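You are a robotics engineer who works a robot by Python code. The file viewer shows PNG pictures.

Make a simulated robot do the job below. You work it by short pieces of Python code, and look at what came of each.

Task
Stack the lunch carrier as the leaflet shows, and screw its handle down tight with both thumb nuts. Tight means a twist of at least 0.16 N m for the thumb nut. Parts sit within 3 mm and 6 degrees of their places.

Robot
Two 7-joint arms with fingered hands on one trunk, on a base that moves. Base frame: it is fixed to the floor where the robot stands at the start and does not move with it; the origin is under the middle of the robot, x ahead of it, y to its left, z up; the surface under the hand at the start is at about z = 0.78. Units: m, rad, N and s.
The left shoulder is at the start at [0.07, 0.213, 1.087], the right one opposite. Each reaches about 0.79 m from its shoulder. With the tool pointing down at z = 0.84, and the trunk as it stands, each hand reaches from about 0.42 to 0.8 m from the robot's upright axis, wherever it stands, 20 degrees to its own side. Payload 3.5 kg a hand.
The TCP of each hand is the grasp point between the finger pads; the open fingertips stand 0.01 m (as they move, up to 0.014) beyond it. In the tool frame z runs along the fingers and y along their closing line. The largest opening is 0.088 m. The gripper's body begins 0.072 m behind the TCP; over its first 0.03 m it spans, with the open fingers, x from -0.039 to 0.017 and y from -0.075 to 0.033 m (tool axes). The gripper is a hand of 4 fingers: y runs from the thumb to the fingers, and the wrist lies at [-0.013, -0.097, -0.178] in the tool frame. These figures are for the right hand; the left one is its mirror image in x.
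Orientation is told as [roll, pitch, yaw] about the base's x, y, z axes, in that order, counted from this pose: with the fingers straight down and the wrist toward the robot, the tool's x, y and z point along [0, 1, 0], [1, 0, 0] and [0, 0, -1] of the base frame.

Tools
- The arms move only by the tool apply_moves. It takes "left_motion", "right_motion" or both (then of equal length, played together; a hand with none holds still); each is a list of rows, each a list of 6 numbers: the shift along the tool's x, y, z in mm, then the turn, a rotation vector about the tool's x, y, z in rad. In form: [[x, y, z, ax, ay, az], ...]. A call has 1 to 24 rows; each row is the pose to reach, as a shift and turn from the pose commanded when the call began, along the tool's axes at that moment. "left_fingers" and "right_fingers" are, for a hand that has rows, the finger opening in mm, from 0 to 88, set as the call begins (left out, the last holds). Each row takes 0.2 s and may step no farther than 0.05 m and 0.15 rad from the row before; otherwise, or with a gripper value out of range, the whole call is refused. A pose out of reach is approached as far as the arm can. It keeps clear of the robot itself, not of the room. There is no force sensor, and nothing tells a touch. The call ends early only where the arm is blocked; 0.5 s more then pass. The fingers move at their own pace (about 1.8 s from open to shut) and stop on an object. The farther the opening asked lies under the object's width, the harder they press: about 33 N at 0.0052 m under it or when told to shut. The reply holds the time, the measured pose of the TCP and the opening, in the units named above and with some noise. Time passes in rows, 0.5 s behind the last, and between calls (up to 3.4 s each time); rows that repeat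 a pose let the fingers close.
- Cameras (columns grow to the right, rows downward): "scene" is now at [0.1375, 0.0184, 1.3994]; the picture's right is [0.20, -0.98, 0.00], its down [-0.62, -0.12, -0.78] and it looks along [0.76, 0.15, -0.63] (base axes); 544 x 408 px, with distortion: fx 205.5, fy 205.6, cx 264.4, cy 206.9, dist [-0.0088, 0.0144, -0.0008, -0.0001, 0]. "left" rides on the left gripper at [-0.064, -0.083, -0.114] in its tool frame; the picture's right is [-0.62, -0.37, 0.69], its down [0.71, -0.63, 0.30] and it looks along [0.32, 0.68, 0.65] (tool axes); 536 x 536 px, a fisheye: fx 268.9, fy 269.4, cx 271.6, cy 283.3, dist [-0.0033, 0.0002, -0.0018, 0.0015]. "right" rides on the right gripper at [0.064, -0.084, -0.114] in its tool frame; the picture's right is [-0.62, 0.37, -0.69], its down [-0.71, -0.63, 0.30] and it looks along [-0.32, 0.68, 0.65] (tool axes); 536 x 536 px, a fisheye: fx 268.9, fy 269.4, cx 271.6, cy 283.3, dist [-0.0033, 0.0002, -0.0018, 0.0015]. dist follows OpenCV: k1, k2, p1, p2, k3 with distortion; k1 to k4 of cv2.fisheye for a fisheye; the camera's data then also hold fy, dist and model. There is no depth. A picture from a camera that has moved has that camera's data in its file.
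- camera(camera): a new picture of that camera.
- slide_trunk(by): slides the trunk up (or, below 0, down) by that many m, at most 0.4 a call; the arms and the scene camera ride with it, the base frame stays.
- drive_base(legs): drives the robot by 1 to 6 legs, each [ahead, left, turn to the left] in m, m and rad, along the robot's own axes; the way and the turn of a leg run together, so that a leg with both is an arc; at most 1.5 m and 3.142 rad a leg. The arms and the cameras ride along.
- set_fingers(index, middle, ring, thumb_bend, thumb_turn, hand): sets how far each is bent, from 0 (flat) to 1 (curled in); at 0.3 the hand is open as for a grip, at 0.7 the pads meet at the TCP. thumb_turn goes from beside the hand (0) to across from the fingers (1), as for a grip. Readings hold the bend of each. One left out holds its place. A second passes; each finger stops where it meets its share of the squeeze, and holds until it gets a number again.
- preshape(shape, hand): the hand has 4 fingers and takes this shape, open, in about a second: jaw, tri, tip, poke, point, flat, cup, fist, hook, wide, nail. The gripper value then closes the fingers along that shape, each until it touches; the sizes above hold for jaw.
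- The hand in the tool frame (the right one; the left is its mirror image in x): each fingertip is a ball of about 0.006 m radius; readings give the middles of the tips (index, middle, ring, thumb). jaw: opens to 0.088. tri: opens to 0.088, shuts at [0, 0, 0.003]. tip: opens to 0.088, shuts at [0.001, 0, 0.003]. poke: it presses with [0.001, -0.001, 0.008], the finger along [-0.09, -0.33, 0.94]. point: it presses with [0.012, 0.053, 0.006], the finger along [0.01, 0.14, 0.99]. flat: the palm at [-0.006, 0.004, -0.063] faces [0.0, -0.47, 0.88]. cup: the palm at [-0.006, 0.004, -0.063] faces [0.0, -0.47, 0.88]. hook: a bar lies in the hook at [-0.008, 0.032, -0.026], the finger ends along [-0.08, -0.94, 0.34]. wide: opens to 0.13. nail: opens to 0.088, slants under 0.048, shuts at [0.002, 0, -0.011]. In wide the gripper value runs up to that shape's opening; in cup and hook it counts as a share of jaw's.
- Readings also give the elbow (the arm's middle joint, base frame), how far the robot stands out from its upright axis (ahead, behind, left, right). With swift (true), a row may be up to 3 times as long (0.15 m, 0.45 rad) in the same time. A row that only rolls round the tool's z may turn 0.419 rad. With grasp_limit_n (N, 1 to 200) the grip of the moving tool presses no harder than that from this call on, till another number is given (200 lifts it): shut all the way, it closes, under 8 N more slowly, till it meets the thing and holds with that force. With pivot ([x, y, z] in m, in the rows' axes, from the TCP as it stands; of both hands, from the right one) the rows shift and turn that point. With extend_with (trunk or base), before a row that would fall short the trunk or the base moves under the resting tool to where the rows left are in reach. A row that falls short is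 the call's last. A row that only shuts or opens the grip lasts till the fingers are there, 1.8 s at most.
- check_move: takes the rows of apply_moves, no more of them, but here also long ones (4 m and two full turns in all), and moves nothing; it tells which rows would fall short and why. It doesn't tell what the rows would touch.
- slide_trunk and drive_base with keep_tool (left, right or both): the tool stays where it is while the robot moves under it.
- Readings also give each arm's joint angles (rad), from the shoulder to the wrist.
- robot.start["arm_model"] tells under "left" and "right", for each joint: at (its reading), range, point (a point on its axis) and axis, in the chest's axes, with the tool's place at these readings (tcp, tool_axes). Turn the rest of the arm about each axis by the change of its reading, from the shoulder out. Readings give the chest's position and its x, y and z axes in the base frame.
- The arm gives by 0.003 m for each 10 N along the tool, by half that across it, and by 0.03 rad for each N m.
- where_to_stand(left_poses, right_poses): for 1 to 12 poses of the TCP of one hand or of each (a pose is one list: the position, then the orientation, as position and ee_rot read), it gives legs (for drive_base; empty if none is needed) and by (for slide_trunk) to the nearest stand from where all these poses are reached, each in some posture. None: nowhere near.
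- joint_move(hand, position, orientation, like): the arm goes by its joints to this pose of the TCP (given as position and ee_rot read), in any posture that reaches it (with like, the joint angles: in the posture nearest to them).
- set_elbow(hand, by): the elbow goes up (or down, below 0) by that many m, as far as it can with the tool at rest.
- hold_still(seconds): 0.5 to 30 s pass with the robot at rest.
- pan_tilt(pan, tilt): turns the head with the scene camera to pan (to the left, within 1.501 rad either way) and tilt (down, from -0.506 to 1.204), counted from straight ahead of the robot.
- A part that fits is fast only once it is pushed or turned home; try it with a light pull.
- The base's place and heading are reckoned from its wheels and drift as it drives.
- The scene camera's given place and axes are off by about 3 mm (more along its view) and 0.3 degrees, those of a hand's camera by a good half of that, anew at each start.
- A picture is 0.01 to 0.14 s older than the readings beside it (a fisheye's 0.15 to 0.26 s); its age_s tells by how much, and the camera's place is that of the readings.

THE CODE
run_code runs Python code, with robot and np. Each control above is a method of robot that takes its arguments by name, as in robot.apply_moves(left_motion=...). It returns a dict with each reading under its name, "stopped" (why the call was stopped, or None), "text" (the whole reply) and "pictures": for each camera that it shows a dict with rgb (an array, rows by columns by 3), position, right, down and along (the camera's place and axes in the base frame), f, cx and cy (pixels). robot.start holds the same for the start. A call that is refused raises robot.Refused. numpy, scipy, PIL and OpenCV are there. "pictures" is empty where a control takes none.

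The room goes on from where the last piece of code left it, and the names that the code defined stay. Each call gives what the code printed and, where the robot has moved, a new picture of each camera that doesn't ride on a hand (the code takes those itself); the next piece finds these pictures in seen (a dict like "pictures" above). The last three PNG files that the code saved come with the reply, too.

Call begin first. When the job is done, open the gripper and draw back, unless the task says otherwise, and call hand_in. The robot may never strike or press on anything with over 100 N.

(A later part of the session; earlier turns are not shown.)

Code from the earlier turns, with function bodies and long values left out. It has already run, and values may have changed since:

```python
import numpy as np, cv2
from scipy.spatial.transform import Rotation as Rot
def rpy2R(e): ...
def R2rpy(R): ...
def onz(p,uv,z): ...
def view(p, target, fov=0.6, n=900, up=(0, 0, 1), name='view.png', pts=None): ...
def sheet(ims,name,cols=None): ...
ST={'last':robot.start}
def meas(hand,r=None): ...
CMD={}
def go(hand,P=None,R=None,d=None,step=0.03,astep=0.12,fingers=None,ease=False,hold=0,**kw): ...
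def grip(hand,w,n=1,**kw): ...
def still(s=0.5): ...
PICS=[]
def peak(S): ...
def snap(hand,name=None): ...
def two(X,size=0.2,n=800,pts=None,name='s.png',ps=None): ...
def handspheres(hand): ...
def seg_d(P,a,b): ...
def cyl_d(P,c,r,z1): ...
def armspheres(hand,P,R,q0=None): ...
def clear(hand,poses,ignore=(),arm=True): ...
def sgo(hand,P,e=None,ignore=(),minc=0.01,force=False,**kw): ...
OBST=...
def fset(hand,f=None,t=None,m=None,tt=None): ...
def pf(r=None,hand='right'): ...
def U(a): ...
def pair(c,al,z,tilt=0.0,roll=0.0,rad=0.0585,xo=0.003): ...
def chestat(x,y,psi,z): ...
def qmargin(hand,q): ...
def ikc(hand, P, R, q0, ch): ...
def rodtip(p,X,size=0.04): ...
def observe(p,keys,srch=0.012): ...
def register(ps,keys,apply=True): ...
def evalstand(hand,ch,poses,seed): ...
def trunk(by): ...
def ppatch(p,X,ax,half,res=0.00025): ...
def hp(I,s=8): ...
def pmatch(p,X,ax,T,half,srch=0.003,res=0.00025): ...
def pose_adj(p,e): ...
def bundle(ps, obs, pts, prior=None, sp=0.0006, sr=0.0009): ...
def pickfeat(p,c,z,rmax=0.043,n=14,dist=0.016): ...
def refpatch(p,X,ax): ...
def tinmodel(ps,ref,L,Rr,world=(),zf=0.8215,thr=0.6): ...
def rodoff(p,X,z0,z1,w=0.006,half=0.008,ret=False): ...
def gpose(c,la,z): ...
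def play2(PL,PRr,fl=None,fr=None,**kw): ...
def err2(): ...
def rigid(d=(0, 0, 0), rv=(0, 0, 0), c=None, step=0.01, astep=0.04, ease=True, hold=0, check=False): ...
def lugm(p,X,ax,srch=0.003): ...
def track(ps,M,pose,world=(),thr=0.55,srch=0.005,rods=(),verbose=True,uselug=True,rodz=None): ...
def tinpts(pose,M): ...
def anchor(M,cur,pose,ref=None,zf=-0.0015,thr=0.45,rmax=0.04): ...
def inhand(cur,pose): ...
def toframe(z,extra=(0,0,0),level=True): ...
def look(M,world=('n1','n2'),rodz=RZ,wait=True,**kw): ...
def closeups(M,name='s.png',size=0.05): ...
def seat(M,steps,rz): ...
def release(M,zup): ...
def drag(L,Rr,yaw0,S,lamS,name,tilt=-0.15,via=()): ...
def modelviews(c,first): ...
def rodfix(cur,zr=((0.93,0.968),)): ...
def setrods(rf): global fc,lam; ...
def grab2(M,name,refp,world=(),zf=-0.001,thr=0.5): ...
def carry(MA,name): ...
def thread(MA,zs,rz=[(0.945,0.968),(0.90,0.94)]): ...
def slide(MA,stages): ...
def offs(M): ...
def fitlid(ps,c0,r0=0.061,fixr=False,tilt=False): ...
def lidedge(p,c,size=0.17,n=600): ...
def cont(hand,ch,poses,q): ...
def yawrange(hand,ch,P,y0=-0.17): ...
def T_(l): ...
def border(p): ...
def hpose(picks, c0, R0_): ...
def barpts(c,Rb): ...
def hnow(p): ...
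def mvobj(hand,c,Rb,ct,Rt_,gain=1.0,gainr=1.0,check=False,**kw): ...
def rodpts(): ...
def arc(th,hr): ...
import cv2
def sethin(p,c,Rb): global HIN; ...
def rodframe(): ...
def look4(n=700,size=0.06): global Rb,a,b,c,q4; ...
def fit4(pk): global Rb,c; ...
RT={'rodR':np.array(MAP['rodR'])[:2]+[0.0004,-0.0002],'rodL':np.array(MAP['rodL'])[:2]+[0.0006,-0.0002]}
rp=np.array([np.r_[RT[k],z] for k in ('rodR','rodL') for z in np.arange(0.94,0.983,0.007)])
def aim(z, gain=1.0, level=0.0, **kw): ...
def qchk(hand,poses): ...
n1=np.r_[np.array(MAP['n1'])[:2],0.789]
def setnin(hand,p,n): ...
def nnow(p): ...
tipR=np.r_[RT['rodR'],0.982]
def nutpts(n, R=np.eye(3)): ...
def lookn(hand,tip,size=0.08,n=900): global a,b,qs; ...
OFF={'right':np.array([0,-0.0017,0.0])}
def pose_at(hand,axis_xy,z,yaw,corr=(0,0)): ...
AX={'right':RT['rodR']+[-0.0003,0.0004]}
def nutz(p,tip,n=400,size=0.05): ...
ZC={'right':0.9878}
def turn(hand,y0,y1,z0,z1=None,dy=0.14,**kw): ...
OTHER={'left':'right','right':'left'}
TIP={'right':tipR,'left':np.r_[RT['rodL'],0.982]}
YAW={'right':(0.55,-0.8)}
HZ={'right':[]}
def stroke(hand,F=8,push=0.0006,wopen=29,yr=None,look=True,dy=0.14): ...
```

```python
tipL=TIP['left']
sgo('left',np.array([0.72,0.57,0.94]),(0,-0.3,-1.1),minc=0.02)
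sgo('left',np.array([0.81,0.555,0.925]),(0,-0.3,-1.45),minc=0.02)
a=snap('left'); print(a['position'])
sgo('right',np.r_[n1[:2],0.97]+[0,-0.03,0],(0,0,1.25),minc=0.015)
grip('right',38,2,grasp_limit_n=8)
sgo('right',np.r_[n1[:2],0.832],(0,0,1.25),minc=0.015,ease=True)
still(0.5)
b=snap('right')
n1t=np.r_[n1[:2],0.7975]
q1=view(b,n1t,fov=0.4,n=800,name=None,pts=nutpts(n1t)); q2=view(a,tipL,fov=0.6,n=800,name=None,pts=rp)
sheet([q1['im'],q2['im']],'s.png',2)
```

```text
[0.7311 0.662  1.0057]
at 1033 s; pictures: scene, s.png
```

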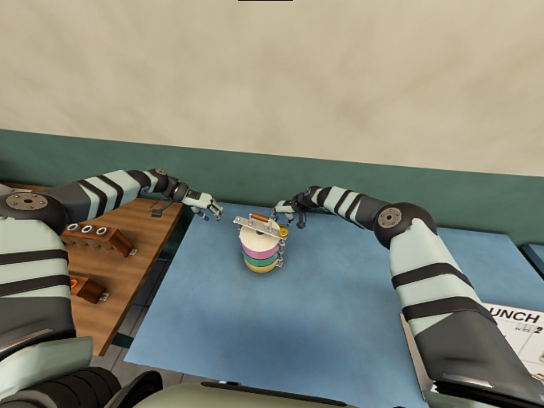

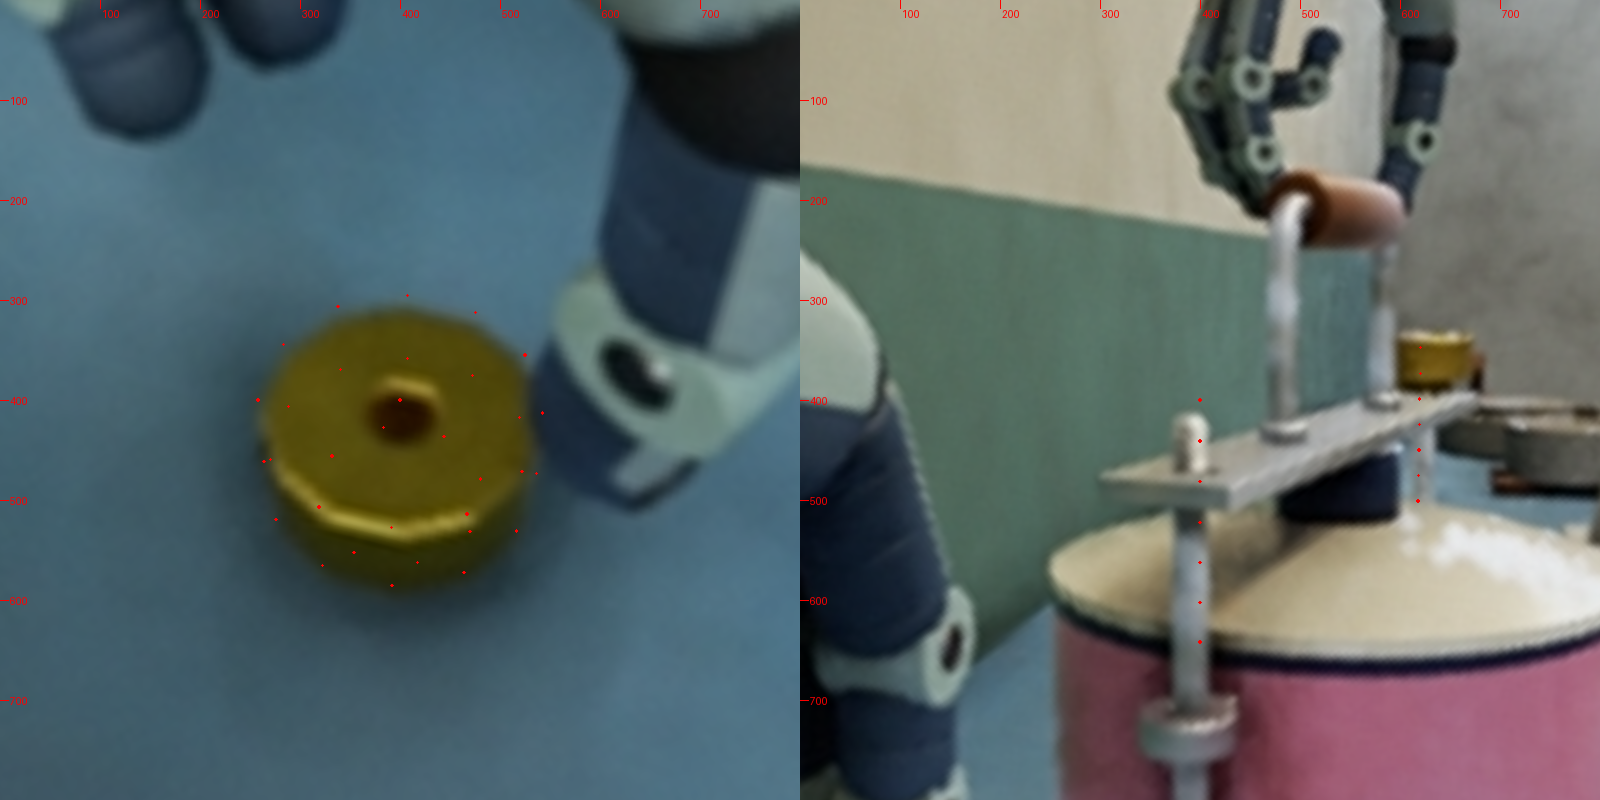

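```python
h1=np.ravel(onz(q1,(402,412),0.7968)); print(h1)
OFF['right']=np.array([0,-0.0015,0])
go('right',*pose_at('right',h1[:2],0.805,1.25),step=0.012)
e=meas('right')[0]-CMD['right'][0]; print(e)
go('right',*pose_at('right',h1[:2]-0.5*e[:2],0.7935,1.25),step=0.005,hold=1)
print(meas('right')[0]-CMD['right'][0])
grip('right',0,5,grasp_limit_n=8)
still(0.5)
print(ST['last']['right_width'],ST['last']['right_fingertips'])
b0=snap('right')
go('right',d=[0,0,0.03],step=0.008)
b1=snap('right'); print(ST['last']['right_width'])
sgo('right',np.array([0.915,0.32,1.06]),(0,0,1.2),step=0.02,ease=True,minc=0.015)
b=snap('right'); print(ST['last']['right_width'])
ims=[view(p,nnow(p),fov=0.5,n=600,name=None,pts=nutpts(nnow(p)))['im'] for p in (b0,b1,b)]
sheet(ims,'s.png',3)
```

```text
[0.9189 0.3321 0.7968]
[ 0.0003 -0.0008 -0.002 ]
[ 0.0005  0.0007 -0.0014]
0.0193 [[0.0077, 0.0133, 0.0032], [-0.0083, 0.0165, 0.0033], [-0.0209, -0.0034, -0.0538], [-0.0001, -0.0164, 0.0027]]
0.0193
0.0173
at 1044 s; pictures: scene, s.png
```

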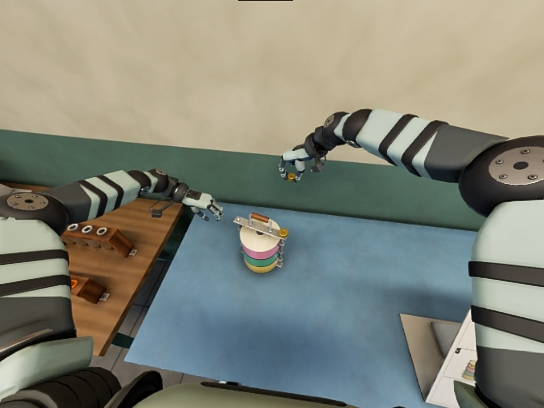

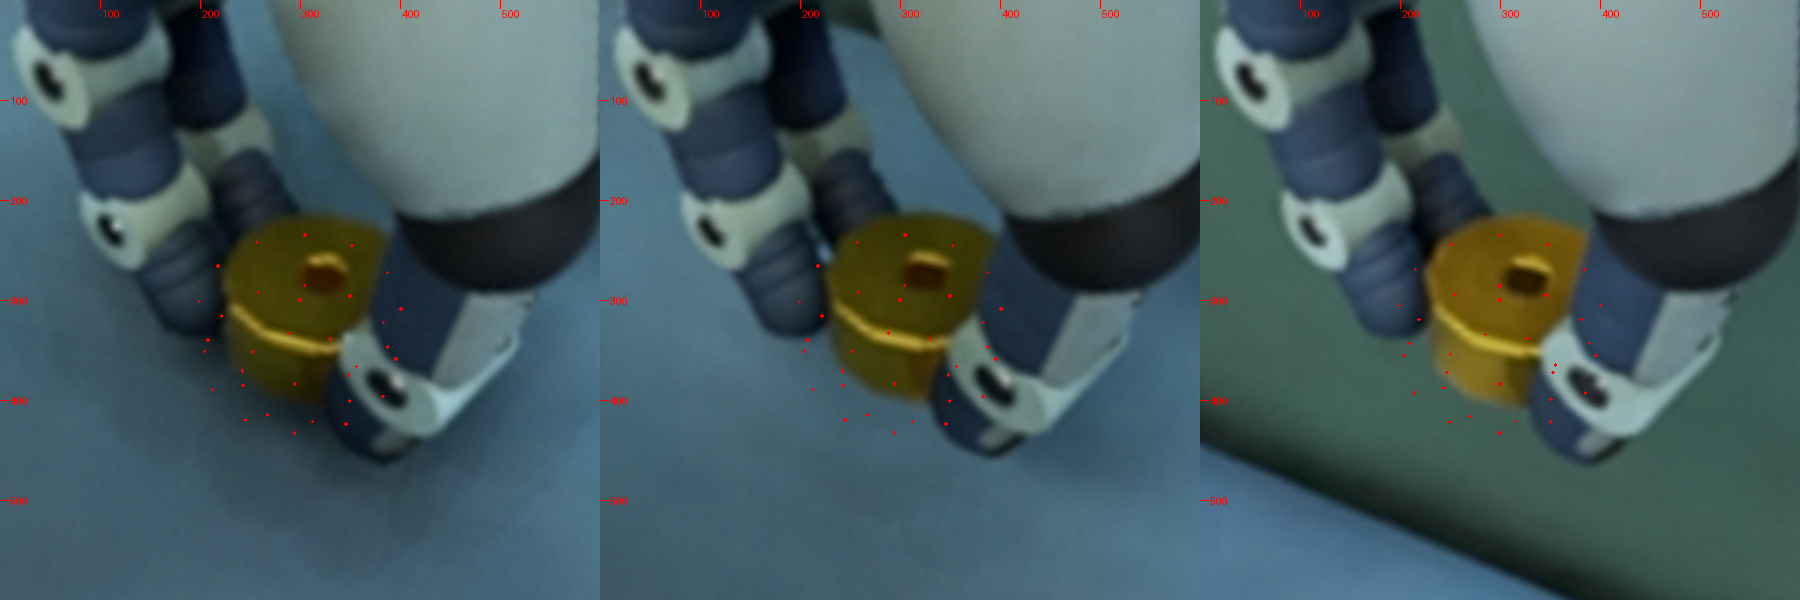

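```python
sgo('right',np.array([0.925,0.27,0.83]),(0,0,1.1),step=0.02,ease=True,minc=0.015)
print(ST['last']['right_width'])
go('right',np.array([0.925,0.27,0.7965]),rpy2R((0,0,1.1)),step=0.008)
go('right',np.array([0.925,0.27,0.7928]),rpy2R((0,0,1.1)),step=0.002,hold=1)
print(meas('right')[0]-CMD['right'][0])
b0=snap('right')
grip('right',34,4,grasp_limit_n=8)
still(0.5)
b=snap('right')
print(ST['last']['right_width'],ST['last']['right_fingertips'])
qs=[view(p,nnow(p),fov=0.5,n=800,name=None,pts=nutpts(nnow(p))) for p in (b0,b)]
sheet([q['im'] for q in qs],'s.png',2)
```

```text
0.0166
[-0.0002 -0.0025  0.0016]
0.0347 [[0.0078, 0.0226, 0.0036], [-0.0063, 0.0231, 0.0036], [-0.0211, -0.0051, -0.0474], [-0.0009, -0.0245, 0.002]]
at 1053 s; pictures: scene, s.png
```

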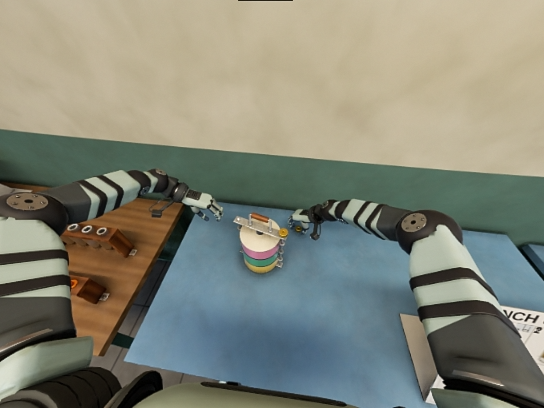

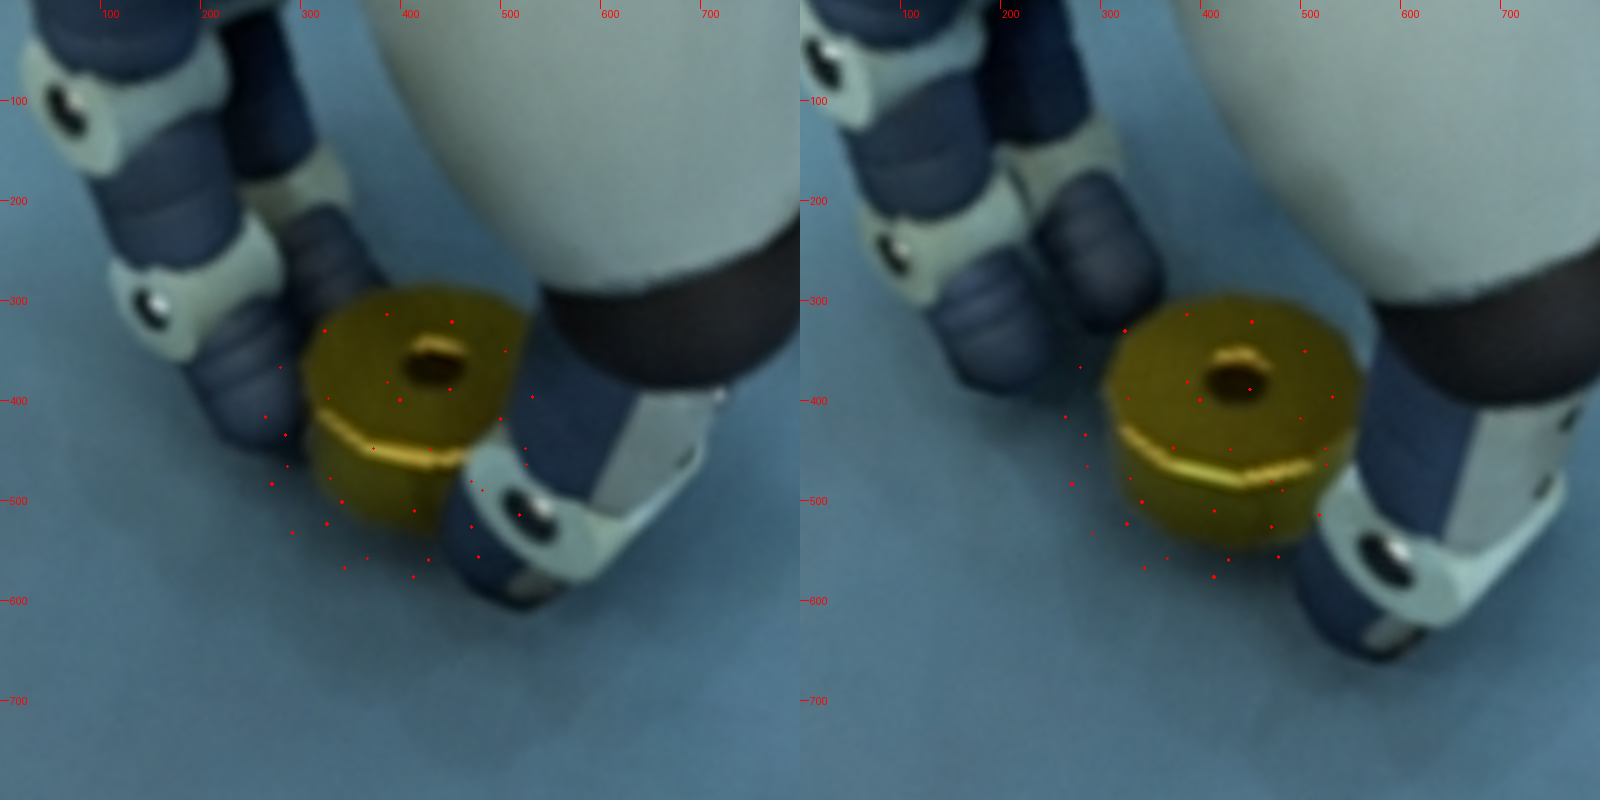

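```python
def holeuv(q,uv0=None):
    A=np.array(q['im']).astype(float); n=A.shape[0]
    yel=(A[...,0]-A[...,2])/(A.sum(2)+30)
    g=cv2.GaussianBlur(A[...,1],(0,0),n/130); m=cv2.erode(cv2.morphologyEx((yel>0.18).astype(np.uint8),cv2.MORPH_CLOSE,np.ones((n//15,n//15),np.uint8)),np.ones((n//9,n//9),np.uint8))
    ys_,xs_=np.nonzero(m); top=ys_<ys_.min()+0.75*(ys_.max()-ys_.min())
    i=np.argmin(g[ys_[top],xs_[top]]); return np.array([xs_[top][i],ys_[top][i]-n*0.006])
print(holeuv(qs[1]))
for it in range(3):
    n_=nnow(b); q=view(b,n_,fov=0.5,n=800,name=None); uv=holeuv(q); h=np.ravel(onz(q,uv,n_[2]))
    d=h-n_; print(uv,(d*1000).round(1))
    if np.linalg.norm(d)<0.001: break
    go('right',d=np.r_[d[:2]*0.85,0],step=0.002,hold=1); b=snap('right')
b0=b
grip('right',0,5,grasp_limit_n=8)
still(0.5)
print(ST['last']['right_width'],ST['last']['right_fingertips'])
b1=snap('right')
go('right',d=[0,0,0.02],step=0.008)
b=snap('right'); print(ST['last']['right_width'])
ims=[view(p,nnow(p),fov=0.5,n=600,name=None,pts=nutpts(nnow(p)))['im'] for p in (b0,b1,b)]
sheet(ims,'s.png',3)
```

```text
[431.  377.2]
[430.  377.2] [ 4.  -1.4  0. ]
[429.  403.2] [ 0.8 -2.7  0. ]
[395.  406.2] [-0.9  0.1  0. ]
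0.019 [[0.0074, 0.0144, 0.0028], [-0.0071, 0.0146, 0.0034], [-0.0212, -0.0043, -0.055], [0.0003, -0.0169, 0.0033]]
0.0189
at 1058 s; pictures: scene, s.png
```

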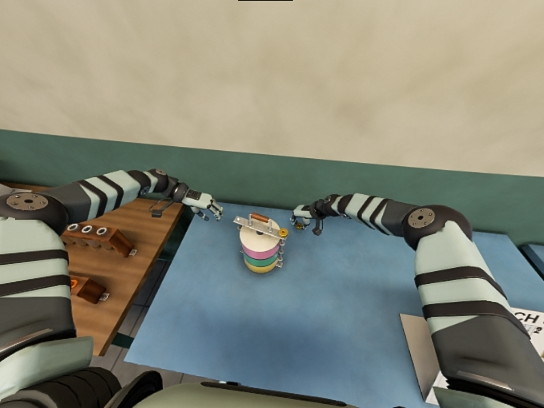

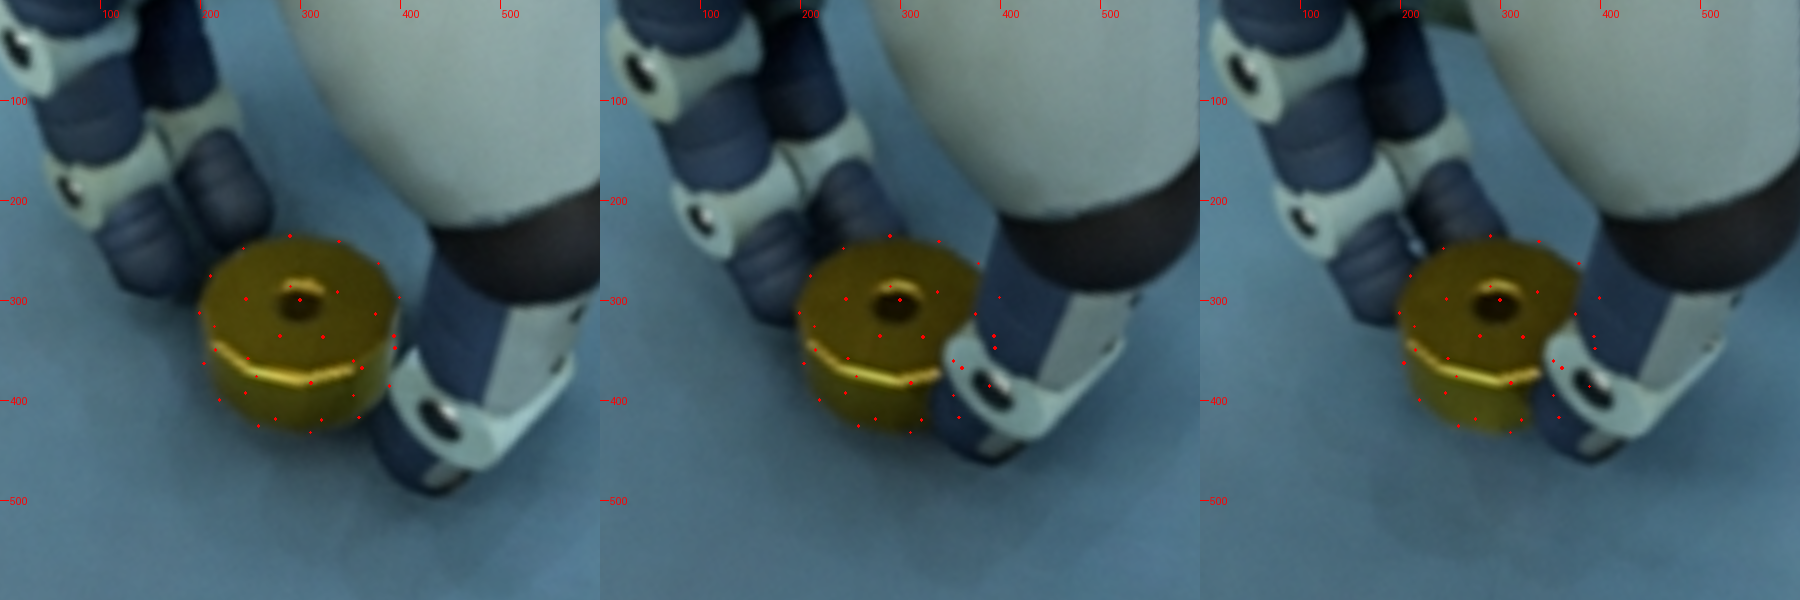

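```python
sgo('right',np.array([0.915,0.29,1.05]),(0,0,1.0),step=0.02,ease=True,minc=0.015)
sgo('right',np.array([0.86,0.42,1.06]),(0,0,0.55),step=0.02,ease=True,minc=0.015)
print(ST['last']['right_width'])
AXL=RT['rodL']+[0.001,0]
P_,R_=pose_at('right',AXL,1.045,0.4)
sgo('right',P_,(0,0,0.4),step=0.015,minc=0.005)
P_,R_=pose_at('right',AXL,1.006,0.4)
sgo('right',P_,(0,0,0.4),step=0.01,minc=0.004,ignore=('rodL','bar'),ease=True)
still(0.5)
lookn('right',tipL,0.09)
```

```text
0.0189
nut-tip [-0.6 -0.7 25.7] err [-0.7 -1.2  0.1] w 0.0189 cmd z 1.006
at 1071 s; pictures: scene, s.png
```

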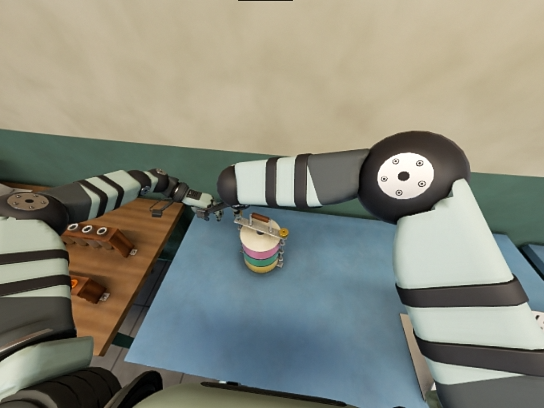

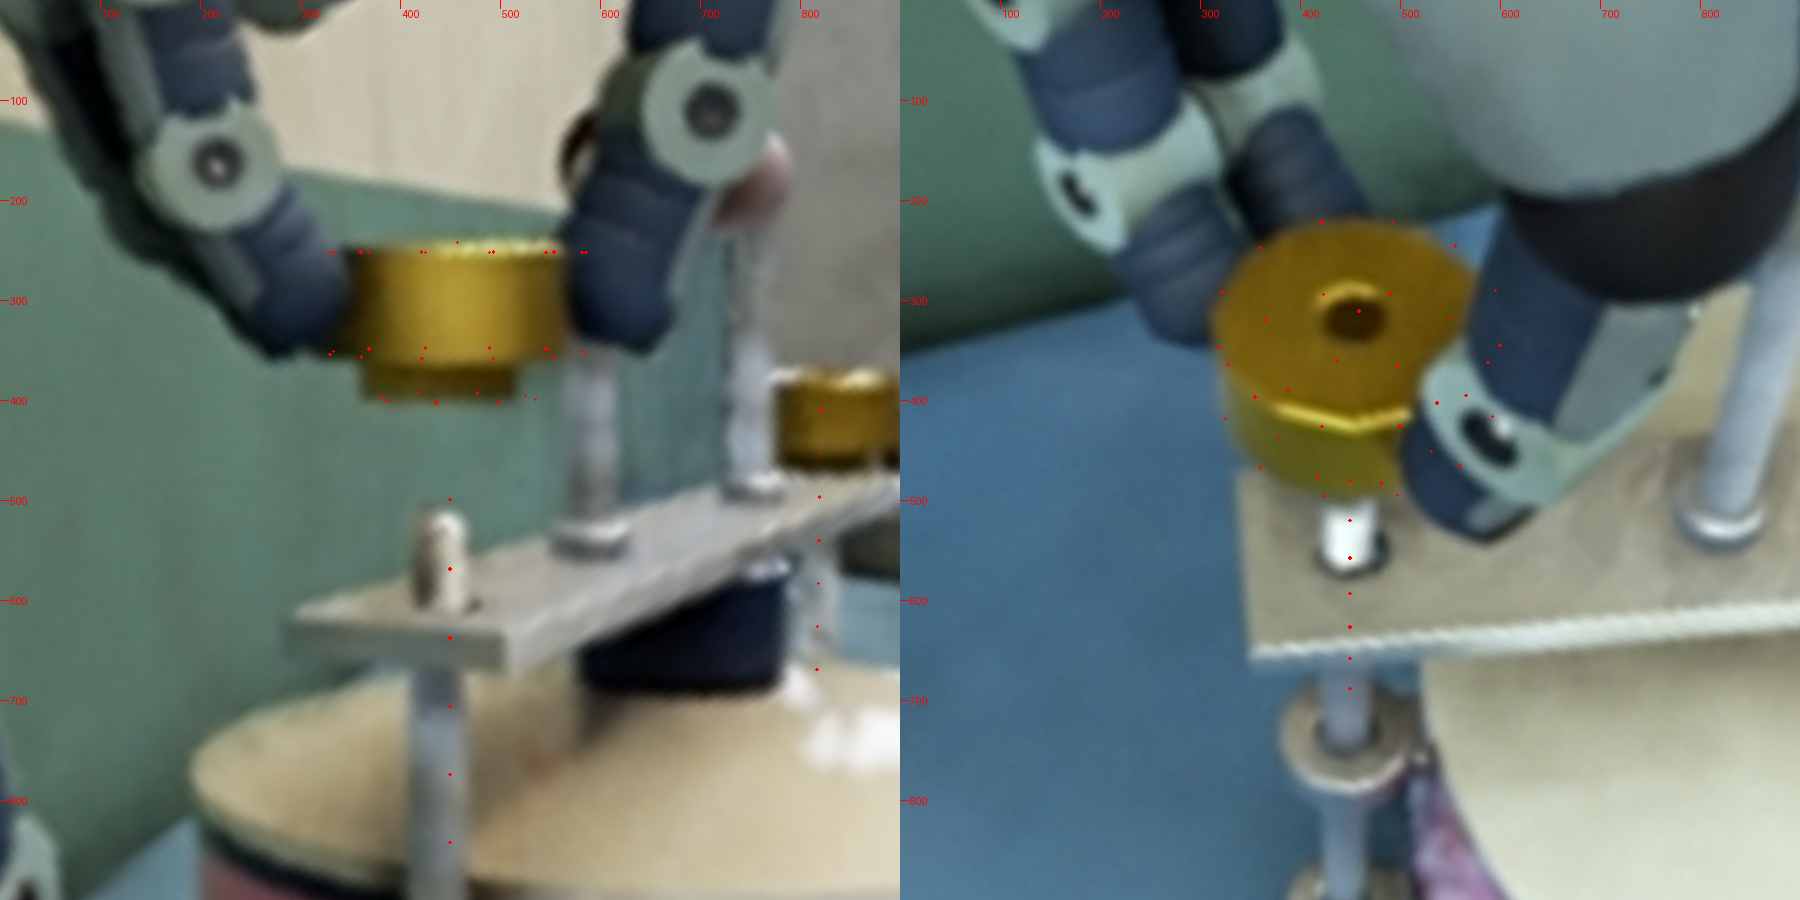

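```python
go('right',d=[0,0.0006,-0.0085],step=0.003)
still(0.5)
lookn('right',tipL,0.06); print(nutz(a,tipL)[:3])
```

```text
nut-tip [-0.   0.5 16.7] err [-0.2 -0.6 -1.2] w 0.0189 cmd z 0.9975
(16.5, 0.88, np.float64(-1.56))
at 1073 s; pictures: scene, s.png
```

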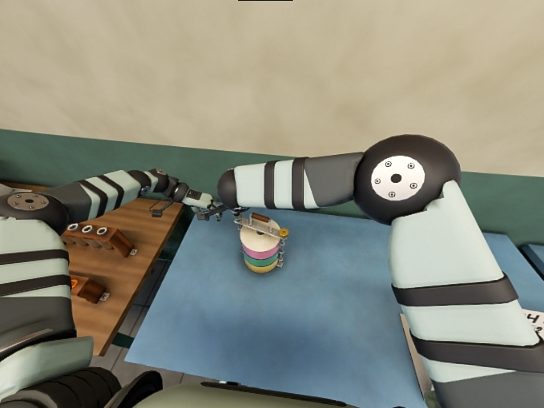

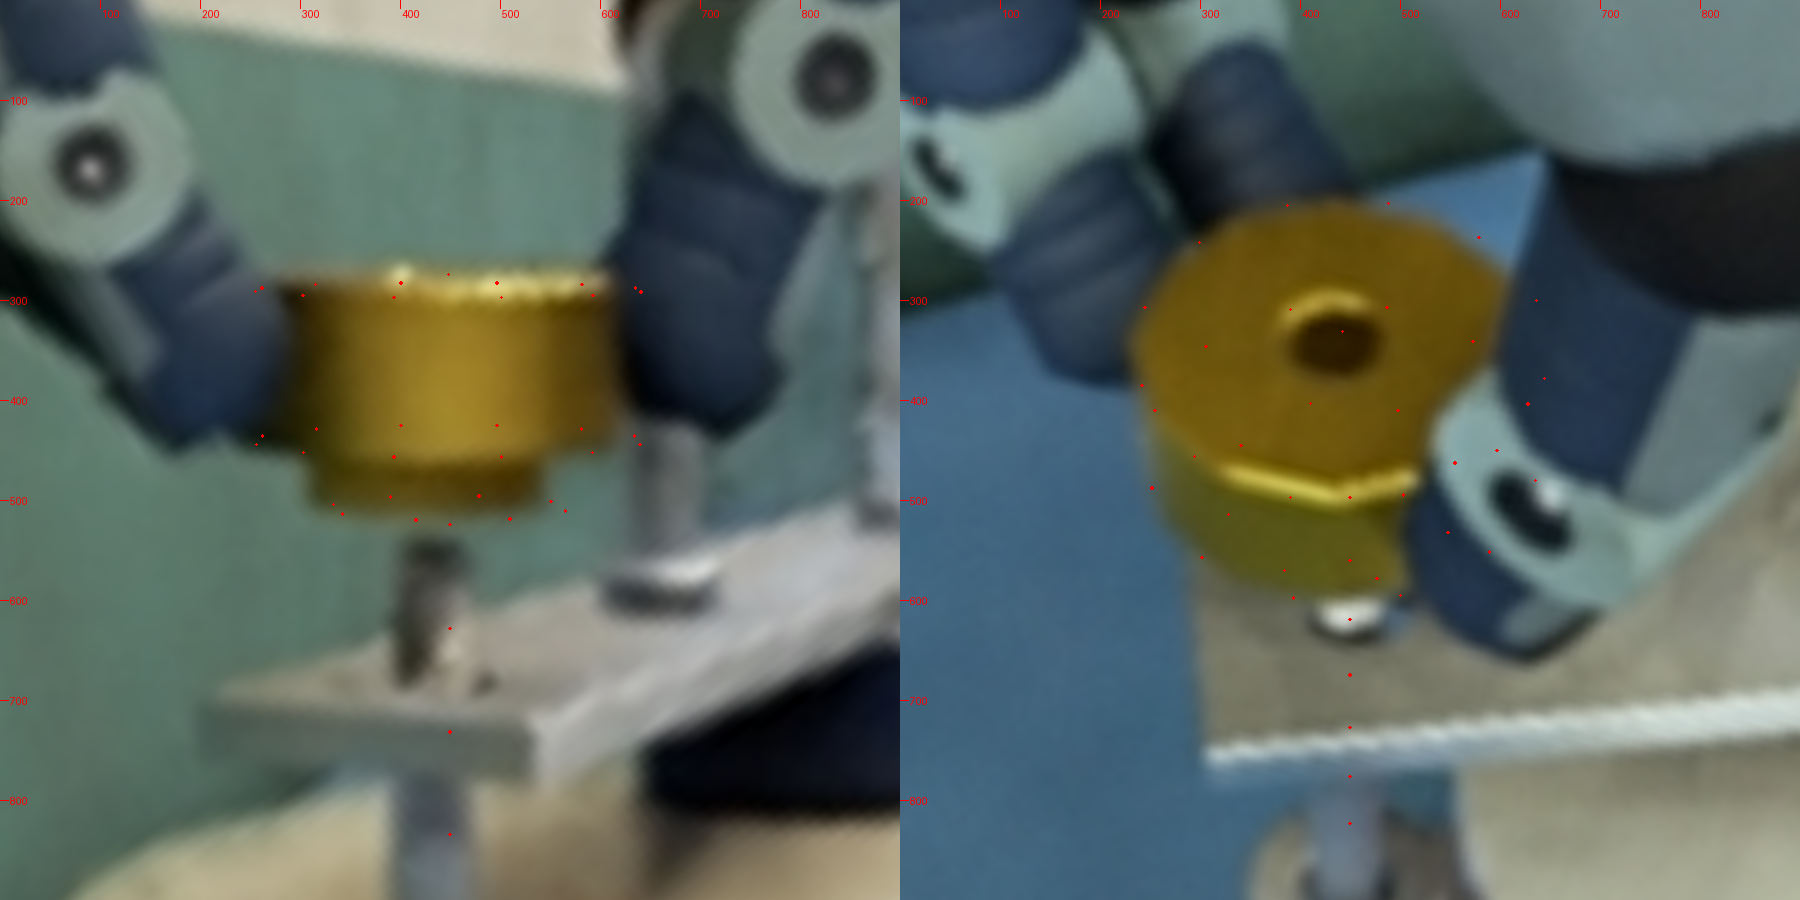

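```python
go('right',d=[-0.0003,-0.0006,-0.003],step=0.0015)
a=snap('left'); z_=nutz(a,tipL)[:3]; print(CMD['right'][0][2].round(4),z_); prev=z_[1]; stall=0
for i in range(7):
    go('right',d=[0,0,-0.0012],step=0.0015)
    a=snap('left'); z_=nutz(a,tipL)[:3]; print(CMD['right'][0][2].round(4),z_,((meas('right')[0]-CMD['right'][0])*1000).round(1))
    if z_[1]>prev-0.25: stall+=1
    else: stall=0
    if stall>=2 or (stall and z_[1]<-5) or CMD['right'][0][2]<0.9882: break
    prev=z_[1]
lookn('right',tipL,0.06)
```

```text
0.9945 (14.75, -1.25, np.float64(-0.25))
0.9933 (13.38, -2.88, np.float64(-1.12)) [ 0.2 -0.2 -0.6]
0.9921 (11.25, -5.12, np.float64(-0.69)) [-0.2 -0.8 -0.3]
0.9909 (11.38, -4.88, np.float64(-1.06)) [ 1.1  0.5 -0.5]
0.9897 (9.75, -6.12, np.float64(-1.31)) [-0.5 -0.9 -0.7]
0.9885 (9.5, -8.12, np.float64(-0.75)) [-0.7 -1.   0.3]
0.9873 (8.88, -8.38, np.float64(-1.19)) [0.1 0.  1.6]
nut-tip [ 0.2 -0.8  9.9] err [0.1 0.  1.6] w 0.019 cmd z 0.9873
at 1077 s; pictures: scene, s.png
```

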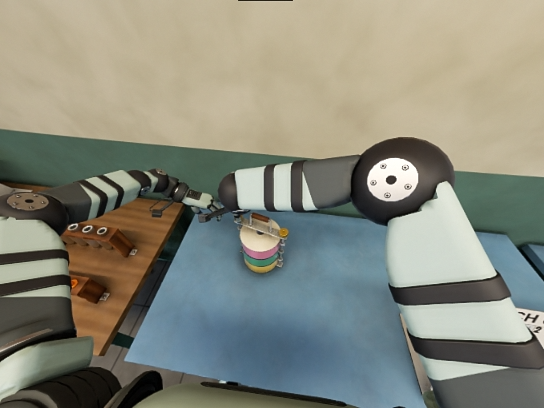

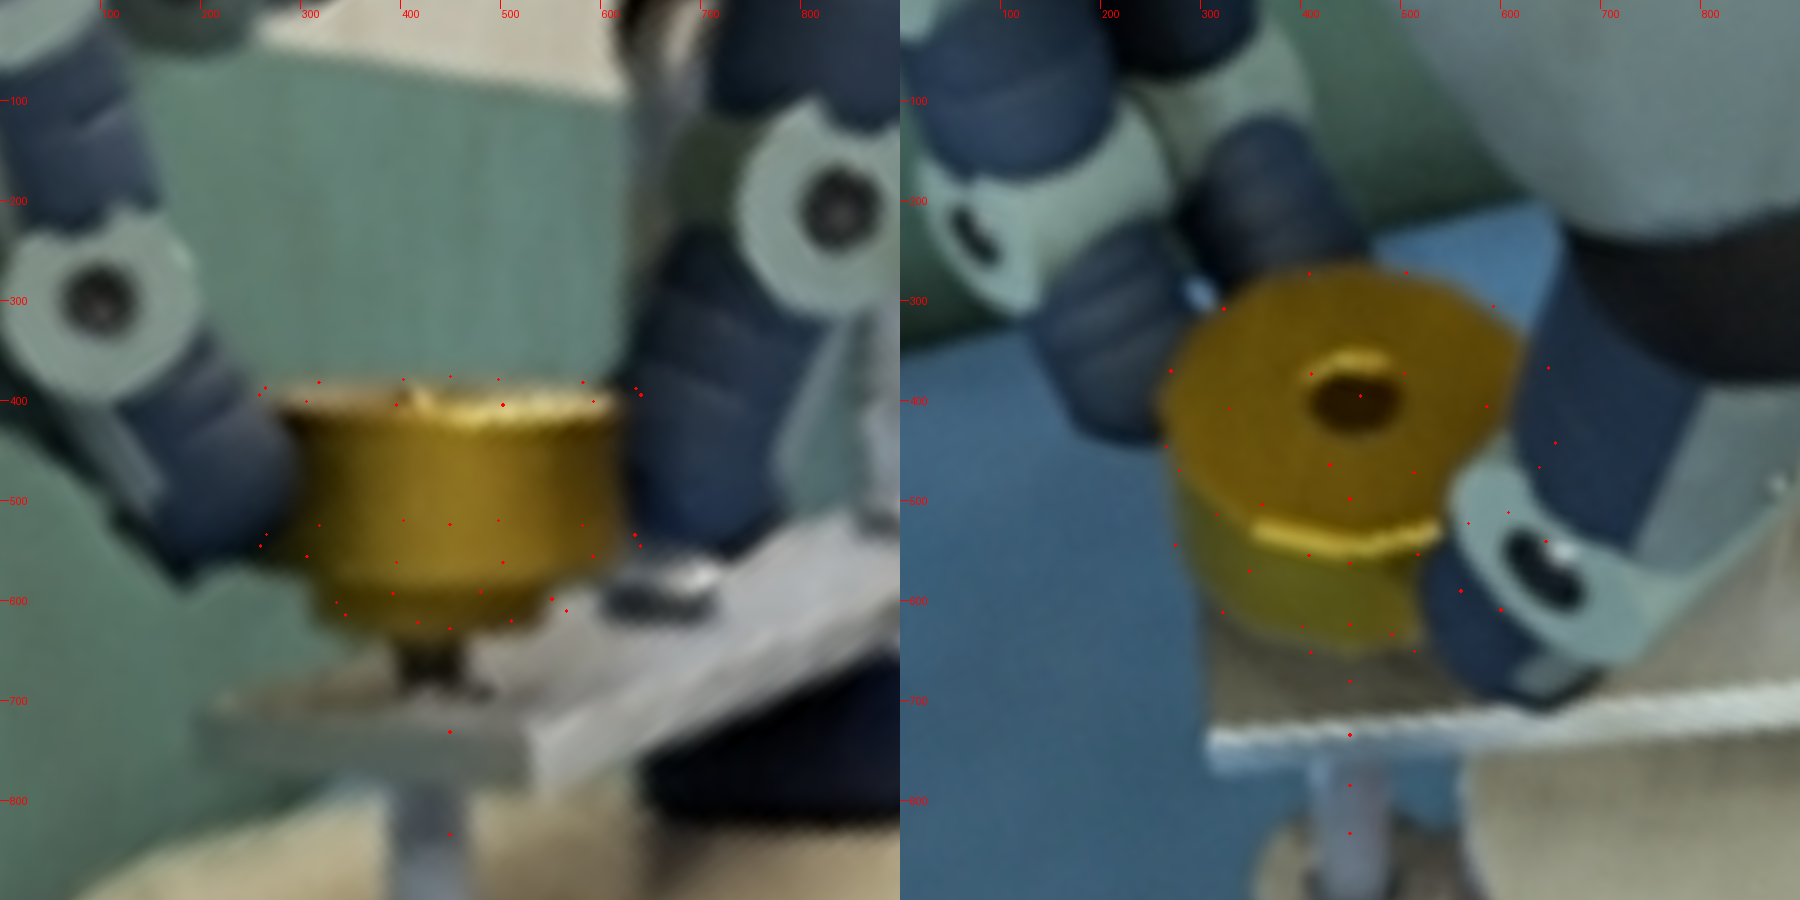

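```python
P0,R0=CMD['right']; axy=(P0+R0@OFF['right'])[:2]
axR_keep=AX['right'].copy(); AX['right']=axy
turn('right',0.4,0.15,0.9876,dy=0.08)
grip('right',27,3)
go('right',d=[0,0,0.002])
go('right',d=[0,0,0.06],step=0.012)
AX['right']=axR_keep
a=snap('left'); b=snap('right'); print(nutz(a,tipL)[:3])
qs=two(tipL,0.09,800,pts=rp)
OBST['nutL']=('seg',np.r_[RT['rodL'],0.978],np.r_[RT['rodL'],0.979],0.013)
sgo('right',np.array([0.86,0.33,1.07]),(0,0,0.7),minc=0.01)
sgo('right',np.array([0.86,0.23,1.0]),(0,-0.1,0.7),minc=0.015)
for P_ in ((0.80,0.24,0.94),(0.79,0.235,0.93),(0.82,0.24,0.94),(0.80,0.22,0.94)):
  for e_ in ((0,-0.4,0.6),(0,-0.5,0.5),(0,-0.35,0.75)):
    R_=rpy2R(e_); cam=np.array(P_)+R_@np.array([0.064,-0.084,-0.114]); al=R_@np.array([-0.32,0.68,0.65]); d=tipL-cam
    print(P_,e_,cam.round(3),round(float(np.degrees(np.arccos(al@d/np.linalg.norm(d))))),clear('right',[(np.array(P_),R_)]),qchk('right',[(np.array(P_),R_)]))
```

```text
note: err [-0.0007  0.      0.0001] 0.399
note: err [-0.0002 -0.0016 -0.001 ] 0.399
note: err [-0.0003 -0.0009 -0.0001] 0.399
note: err [ 0.0004 -0.0007 -0.0014] 0.399
(8.62, -7.75, np.float64(-1.69))
note: err [-0.0007 -0.0023  0.0013] 0.401
note: err [-0.0007 -0.0016  0.0017] 0.398
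(0.8, 0.24, 0.94) (0, -0.4, 0.6) [0.671 0.183 1.005] 36 {'nutR': 0.036, 'bar': 0.039, 'rodR': 0.046, 'stack': 0.051} True
(0.8, 0.24, 0.94) (0, -0.5, 0.5) [0.661 0.194 0.991] 38 {'nutR': 0.037, 'bar': 0.04, 'rodR': 0.047, 'stack': 0.052} True
(0.8, 0.24, 0.94) (0, -0.35, 0.75) [0.683 0.167 1.012] 32 {'nutR': 0.033, 'bar': 0.036, 'rodR': 0.043, 'stack': 0.049} True
(0.79, 0.235, 0.93) (0, -0.4, 0.6) [0.661 0.178 0.995] 36 {'nutR': 0.034, 'bar': 0.035, 'rodR': 0.045, 'stack': 0.052} True
(0.79, 0.235, 0.93) (0, -0.5, 0.5) [0.651 0.189 0.981] 38 {'nutR': 0.036, 'bar': 0.037, 'rodR': 0.046, 'leaf': 0.05} True
(0.79, 0.235, 0.93) (0, -0.35, 0.75) [0.673 0.162 1.002] 32 {'nutR': 0.032, 'bar': 0.033, 'rodR': 0.042, 'stack': 0.051} True
(0.82, 0.24, 0.94) (0, -0.4, 0.6) [0.691 0.183 1.005] 39 {'nutR': 0.05, 'bar': 0.052, 'stack': 0.057, 'rodR': 0.06} True
(0.82, 0.24, 0.94) (0, -0.5, 0.5) [0.681 0.194 0.991] 42 {'nutR': 0.05, 'bar': 0.053, 'stack': 0.058, 'rodR': 0.06} True
(0.82, 0.24, 0.94) (0, -0.35, 0.75) [0.703 0.167 1.012] 35 {'nutR': 0.047, 'bar': 0.05, 'stack': 0.055, 'rodR': 0.057} True
(0.8, 0.22, 0.94) (0, -0.4, 0.6) [0.671 0.163 1.005] 38 {'nutR': 0.052, 'bar': 0.055, 'rodR': 0.063, 'stack': 0.07} True
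(0.8, 0.22, 0.94) (0, -0.5, 0.5) [0.661 0.174 0.991] 40 {'leaf': 0.052, 'nutR': 0.054, 'bar': 0.057, 'rodR': 0.064} True
(0.8, 0.22, 0.94) (0, -0.35, 0.75) [0.683 0.147 1.012] 33 {'nutR': 0.05, 'bar': 0.053, 'rodR': 0.06, 'stack': 0.069} True
at 1086 s; pictures: scene, s.png
```

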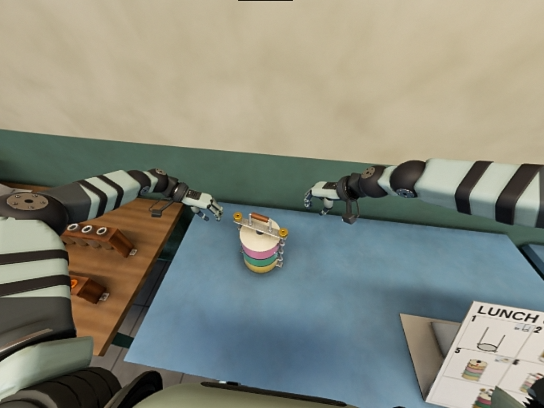

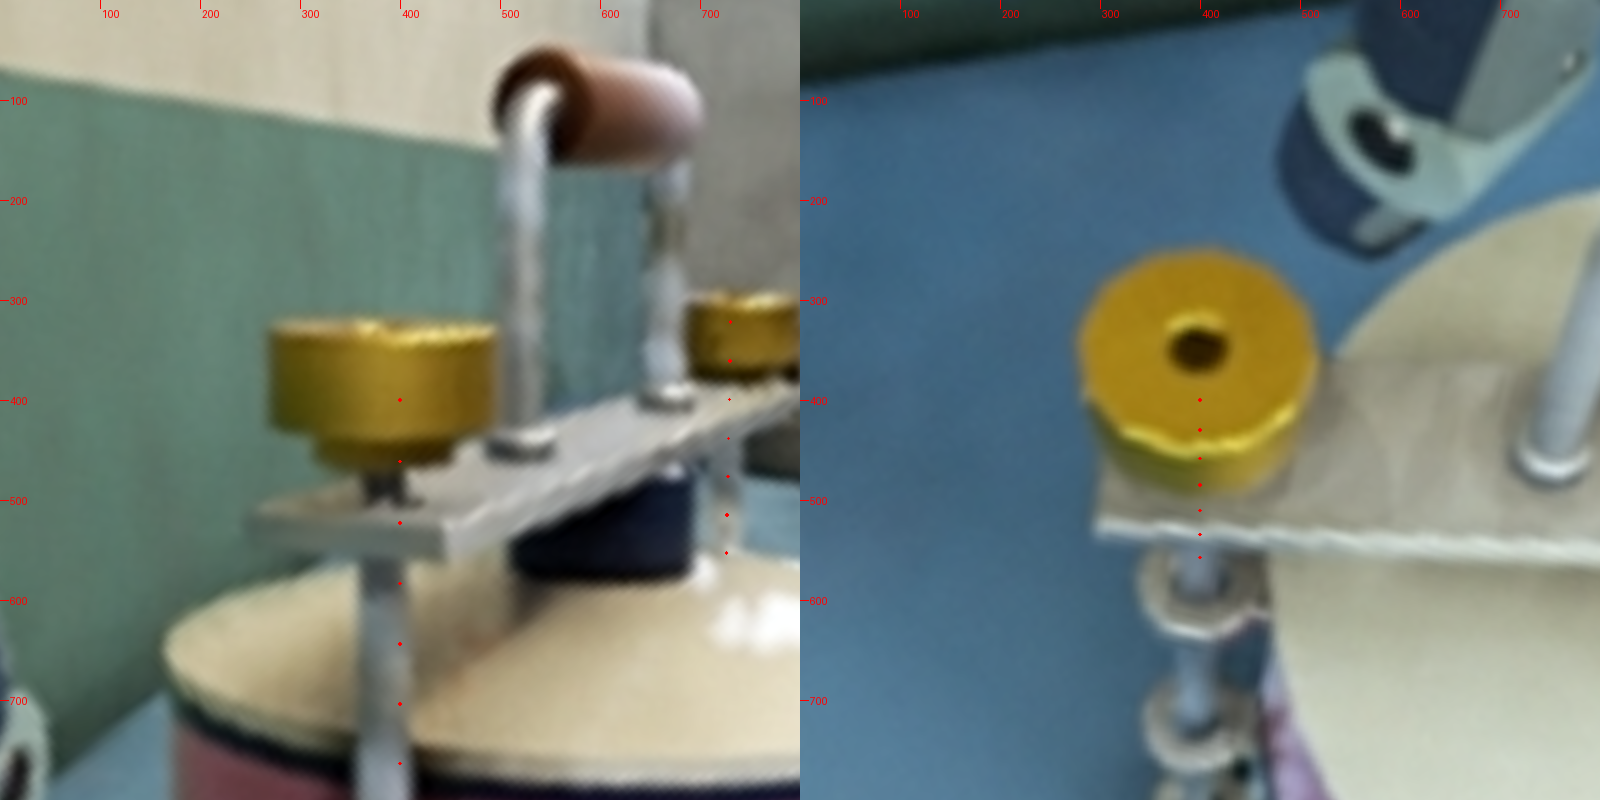

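```python
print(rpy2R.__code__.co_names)
R0=np.array([[0,1,0],[1,0,0],[0,0,-1.]])
for h in ('left','right'):
    P_,R_=meas(h); print(h,(P_-CMD[h][0]).round(4),Rot.from_matrix(R_@CMD[h][1].T).as_rotvec().round(4),ST['last'][h+'_ee_rot'],R2rpy(CMD[h][1]).round(3))
for P_ in ((0.80,0.24,0.94),(0.79,0.235,0.93),(0.82,0.24,0.94),(0.80,0.22,0.94)):
  for e_ in ((0,-0.4,0.6),(0,-0.5,0.5),(0,-0.35,0.75)):
    R_=rpy2R(e_); cam=np.array(P_)+R_@np.array([0.064,-0.084,-0.114]); al=R_@np.array([-0.32,0.68,0.65]); d=tipL-cam
    print(P_,e_,cam.round(3),round(float(np.degrees(np.arccos(al@d/np.linalg.norm(d))))),clear('right',[(np.array(P_),R_)]),qchk('right',[(np.array(P_),R_)]))
```

```text
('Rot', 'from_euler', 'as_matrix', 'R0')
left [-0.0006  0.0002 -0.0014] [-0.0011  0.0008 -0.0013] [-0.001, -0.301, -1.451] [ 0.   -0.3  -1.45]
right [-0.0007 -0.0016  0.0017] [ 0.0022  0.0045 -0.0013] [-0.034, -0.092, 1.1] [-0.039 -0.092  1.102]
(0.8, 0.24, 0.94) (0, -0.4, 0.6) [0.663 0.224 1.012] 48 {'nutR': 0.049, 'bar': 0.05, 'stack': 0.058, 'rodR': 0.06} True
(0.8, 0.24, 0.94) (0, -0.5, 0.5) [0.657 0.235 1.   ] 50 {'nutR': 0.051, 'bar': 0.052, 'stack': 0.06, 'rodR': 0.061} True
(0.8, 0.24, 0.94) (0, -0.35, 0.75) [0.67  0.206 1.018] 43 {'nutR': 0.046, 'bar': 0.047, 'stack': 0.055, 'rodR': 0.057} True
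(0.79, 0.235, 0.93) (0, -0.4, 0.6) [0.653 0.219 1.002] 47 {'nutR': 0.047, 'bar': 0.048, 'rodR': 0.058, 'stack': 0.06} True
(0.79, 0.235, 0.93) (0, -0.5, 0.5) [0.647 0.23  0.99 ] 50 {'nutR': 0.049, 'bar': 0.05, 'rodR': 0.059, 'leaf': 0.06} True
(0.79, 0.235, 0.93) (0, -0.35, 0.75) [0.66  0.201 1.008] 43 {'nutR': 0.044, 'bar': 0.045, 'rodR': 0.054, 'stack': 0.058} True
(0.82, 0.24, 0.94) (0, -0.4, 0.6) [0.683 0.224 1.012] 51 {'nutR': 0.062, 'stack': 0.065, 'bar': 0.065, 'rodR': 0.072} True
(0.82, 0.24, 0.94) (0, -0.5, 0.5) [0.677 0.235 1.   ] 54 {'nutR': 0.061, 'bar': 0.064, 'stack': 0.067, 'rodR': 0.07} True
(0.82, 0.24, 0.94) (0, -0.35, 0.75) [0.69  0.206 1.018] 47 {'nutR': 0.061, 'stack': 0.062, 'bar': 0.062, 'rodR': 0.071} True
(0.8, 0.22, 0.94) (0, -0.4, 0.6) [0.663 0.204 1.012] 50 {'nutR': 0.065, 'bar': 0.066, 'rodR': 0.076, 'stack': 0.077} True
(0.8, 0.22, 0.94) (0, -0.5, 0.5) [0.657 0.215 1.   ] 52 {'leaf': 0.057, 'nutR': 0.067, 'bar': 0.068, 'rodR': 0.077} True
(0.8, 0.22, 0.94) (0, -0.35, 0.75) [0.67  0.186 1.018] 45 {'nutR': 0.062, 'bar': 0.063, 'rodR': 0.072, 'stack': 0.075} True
at 1086 s; pictures: scene
```

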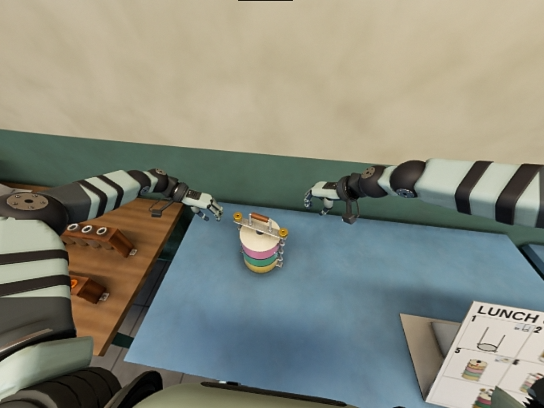

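```python
sgo('right',np.array([0.79,0.235,0.93]),(0,-0.35,0.75),minc=0.02)
sgo('left',np.array([0.81,0.55,1.03]),(0,-0.1,-0.9),minc=0.015)
OFF['left']=np.array([0,-0.0003,0])
AX['left']=RT['rodL']+[0.0015,0.0003]
grip('left',30,2,grasp_limit_n=8)
P_,R_=pose_at('left',AX['left'],1.03,-0.17)
sgo('left',P_,(0,0,-0.17),minc=0.005,ease=True)
still(0.5)
a=snap('left'); b=snap('right')
nL=np.r_[AX['left'],0.9905]
qs=two(nL,0.08,800,pts=nutpts(nL))
for y_ in (0.7,0.55,0.4,0.2,0,-0.3,-0.6,-0.8,-0.9,-1.0):
    pz=pose_at('left',AX['left'],0.985,y_)
    print(y_,clear('left',[pz],ignore=('rodL','bar','nutL')),qchk('left',[pz]))
```

```text
0.7 {'handle': 0.004, 'postL': 0.008, 'stack': 0.023, 'knob': 0.038} True
0.55 {'handle': 0.007, 'postL': 0.012, 'stack': 0.023, 'knob': 0.04} True
0.4 {'handle': 0.011, 'postL': 0.016, 'stack': 0.023, 'knob': 0.043} True
0.2 {'handle': 0.016, 'postL': 0.02, 'stack': 0.023, 'knob': 0.047} True
0 {'handle': 0.02, 'stack': 0.024, 'postL': 0.025, 'knob': 0.051} True
-0.3 {'stack': 0.023, 'postL': 0.025, 'handle': 0.027, 'knob': 0.046} True
-0.6 {'handle': 0.018, 'postL': 0.019, 'stack': 0.023, 'knob': 0.04} True
-0.8 {'handle': 0.012, 'postL': 0.014, 'stack': 0.023, 'knob': 0.037} True
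-0.9 {'handle': 0.009, 'postL': 0.012, 'stack': 0.023, 'knob': 0.035} True
-1.0 {'handle': 0.006, 'postL': 0.009, 'stack': 0.023, 'knob': 0.034} True
at 1095 s; pictures: scene, s.png
```

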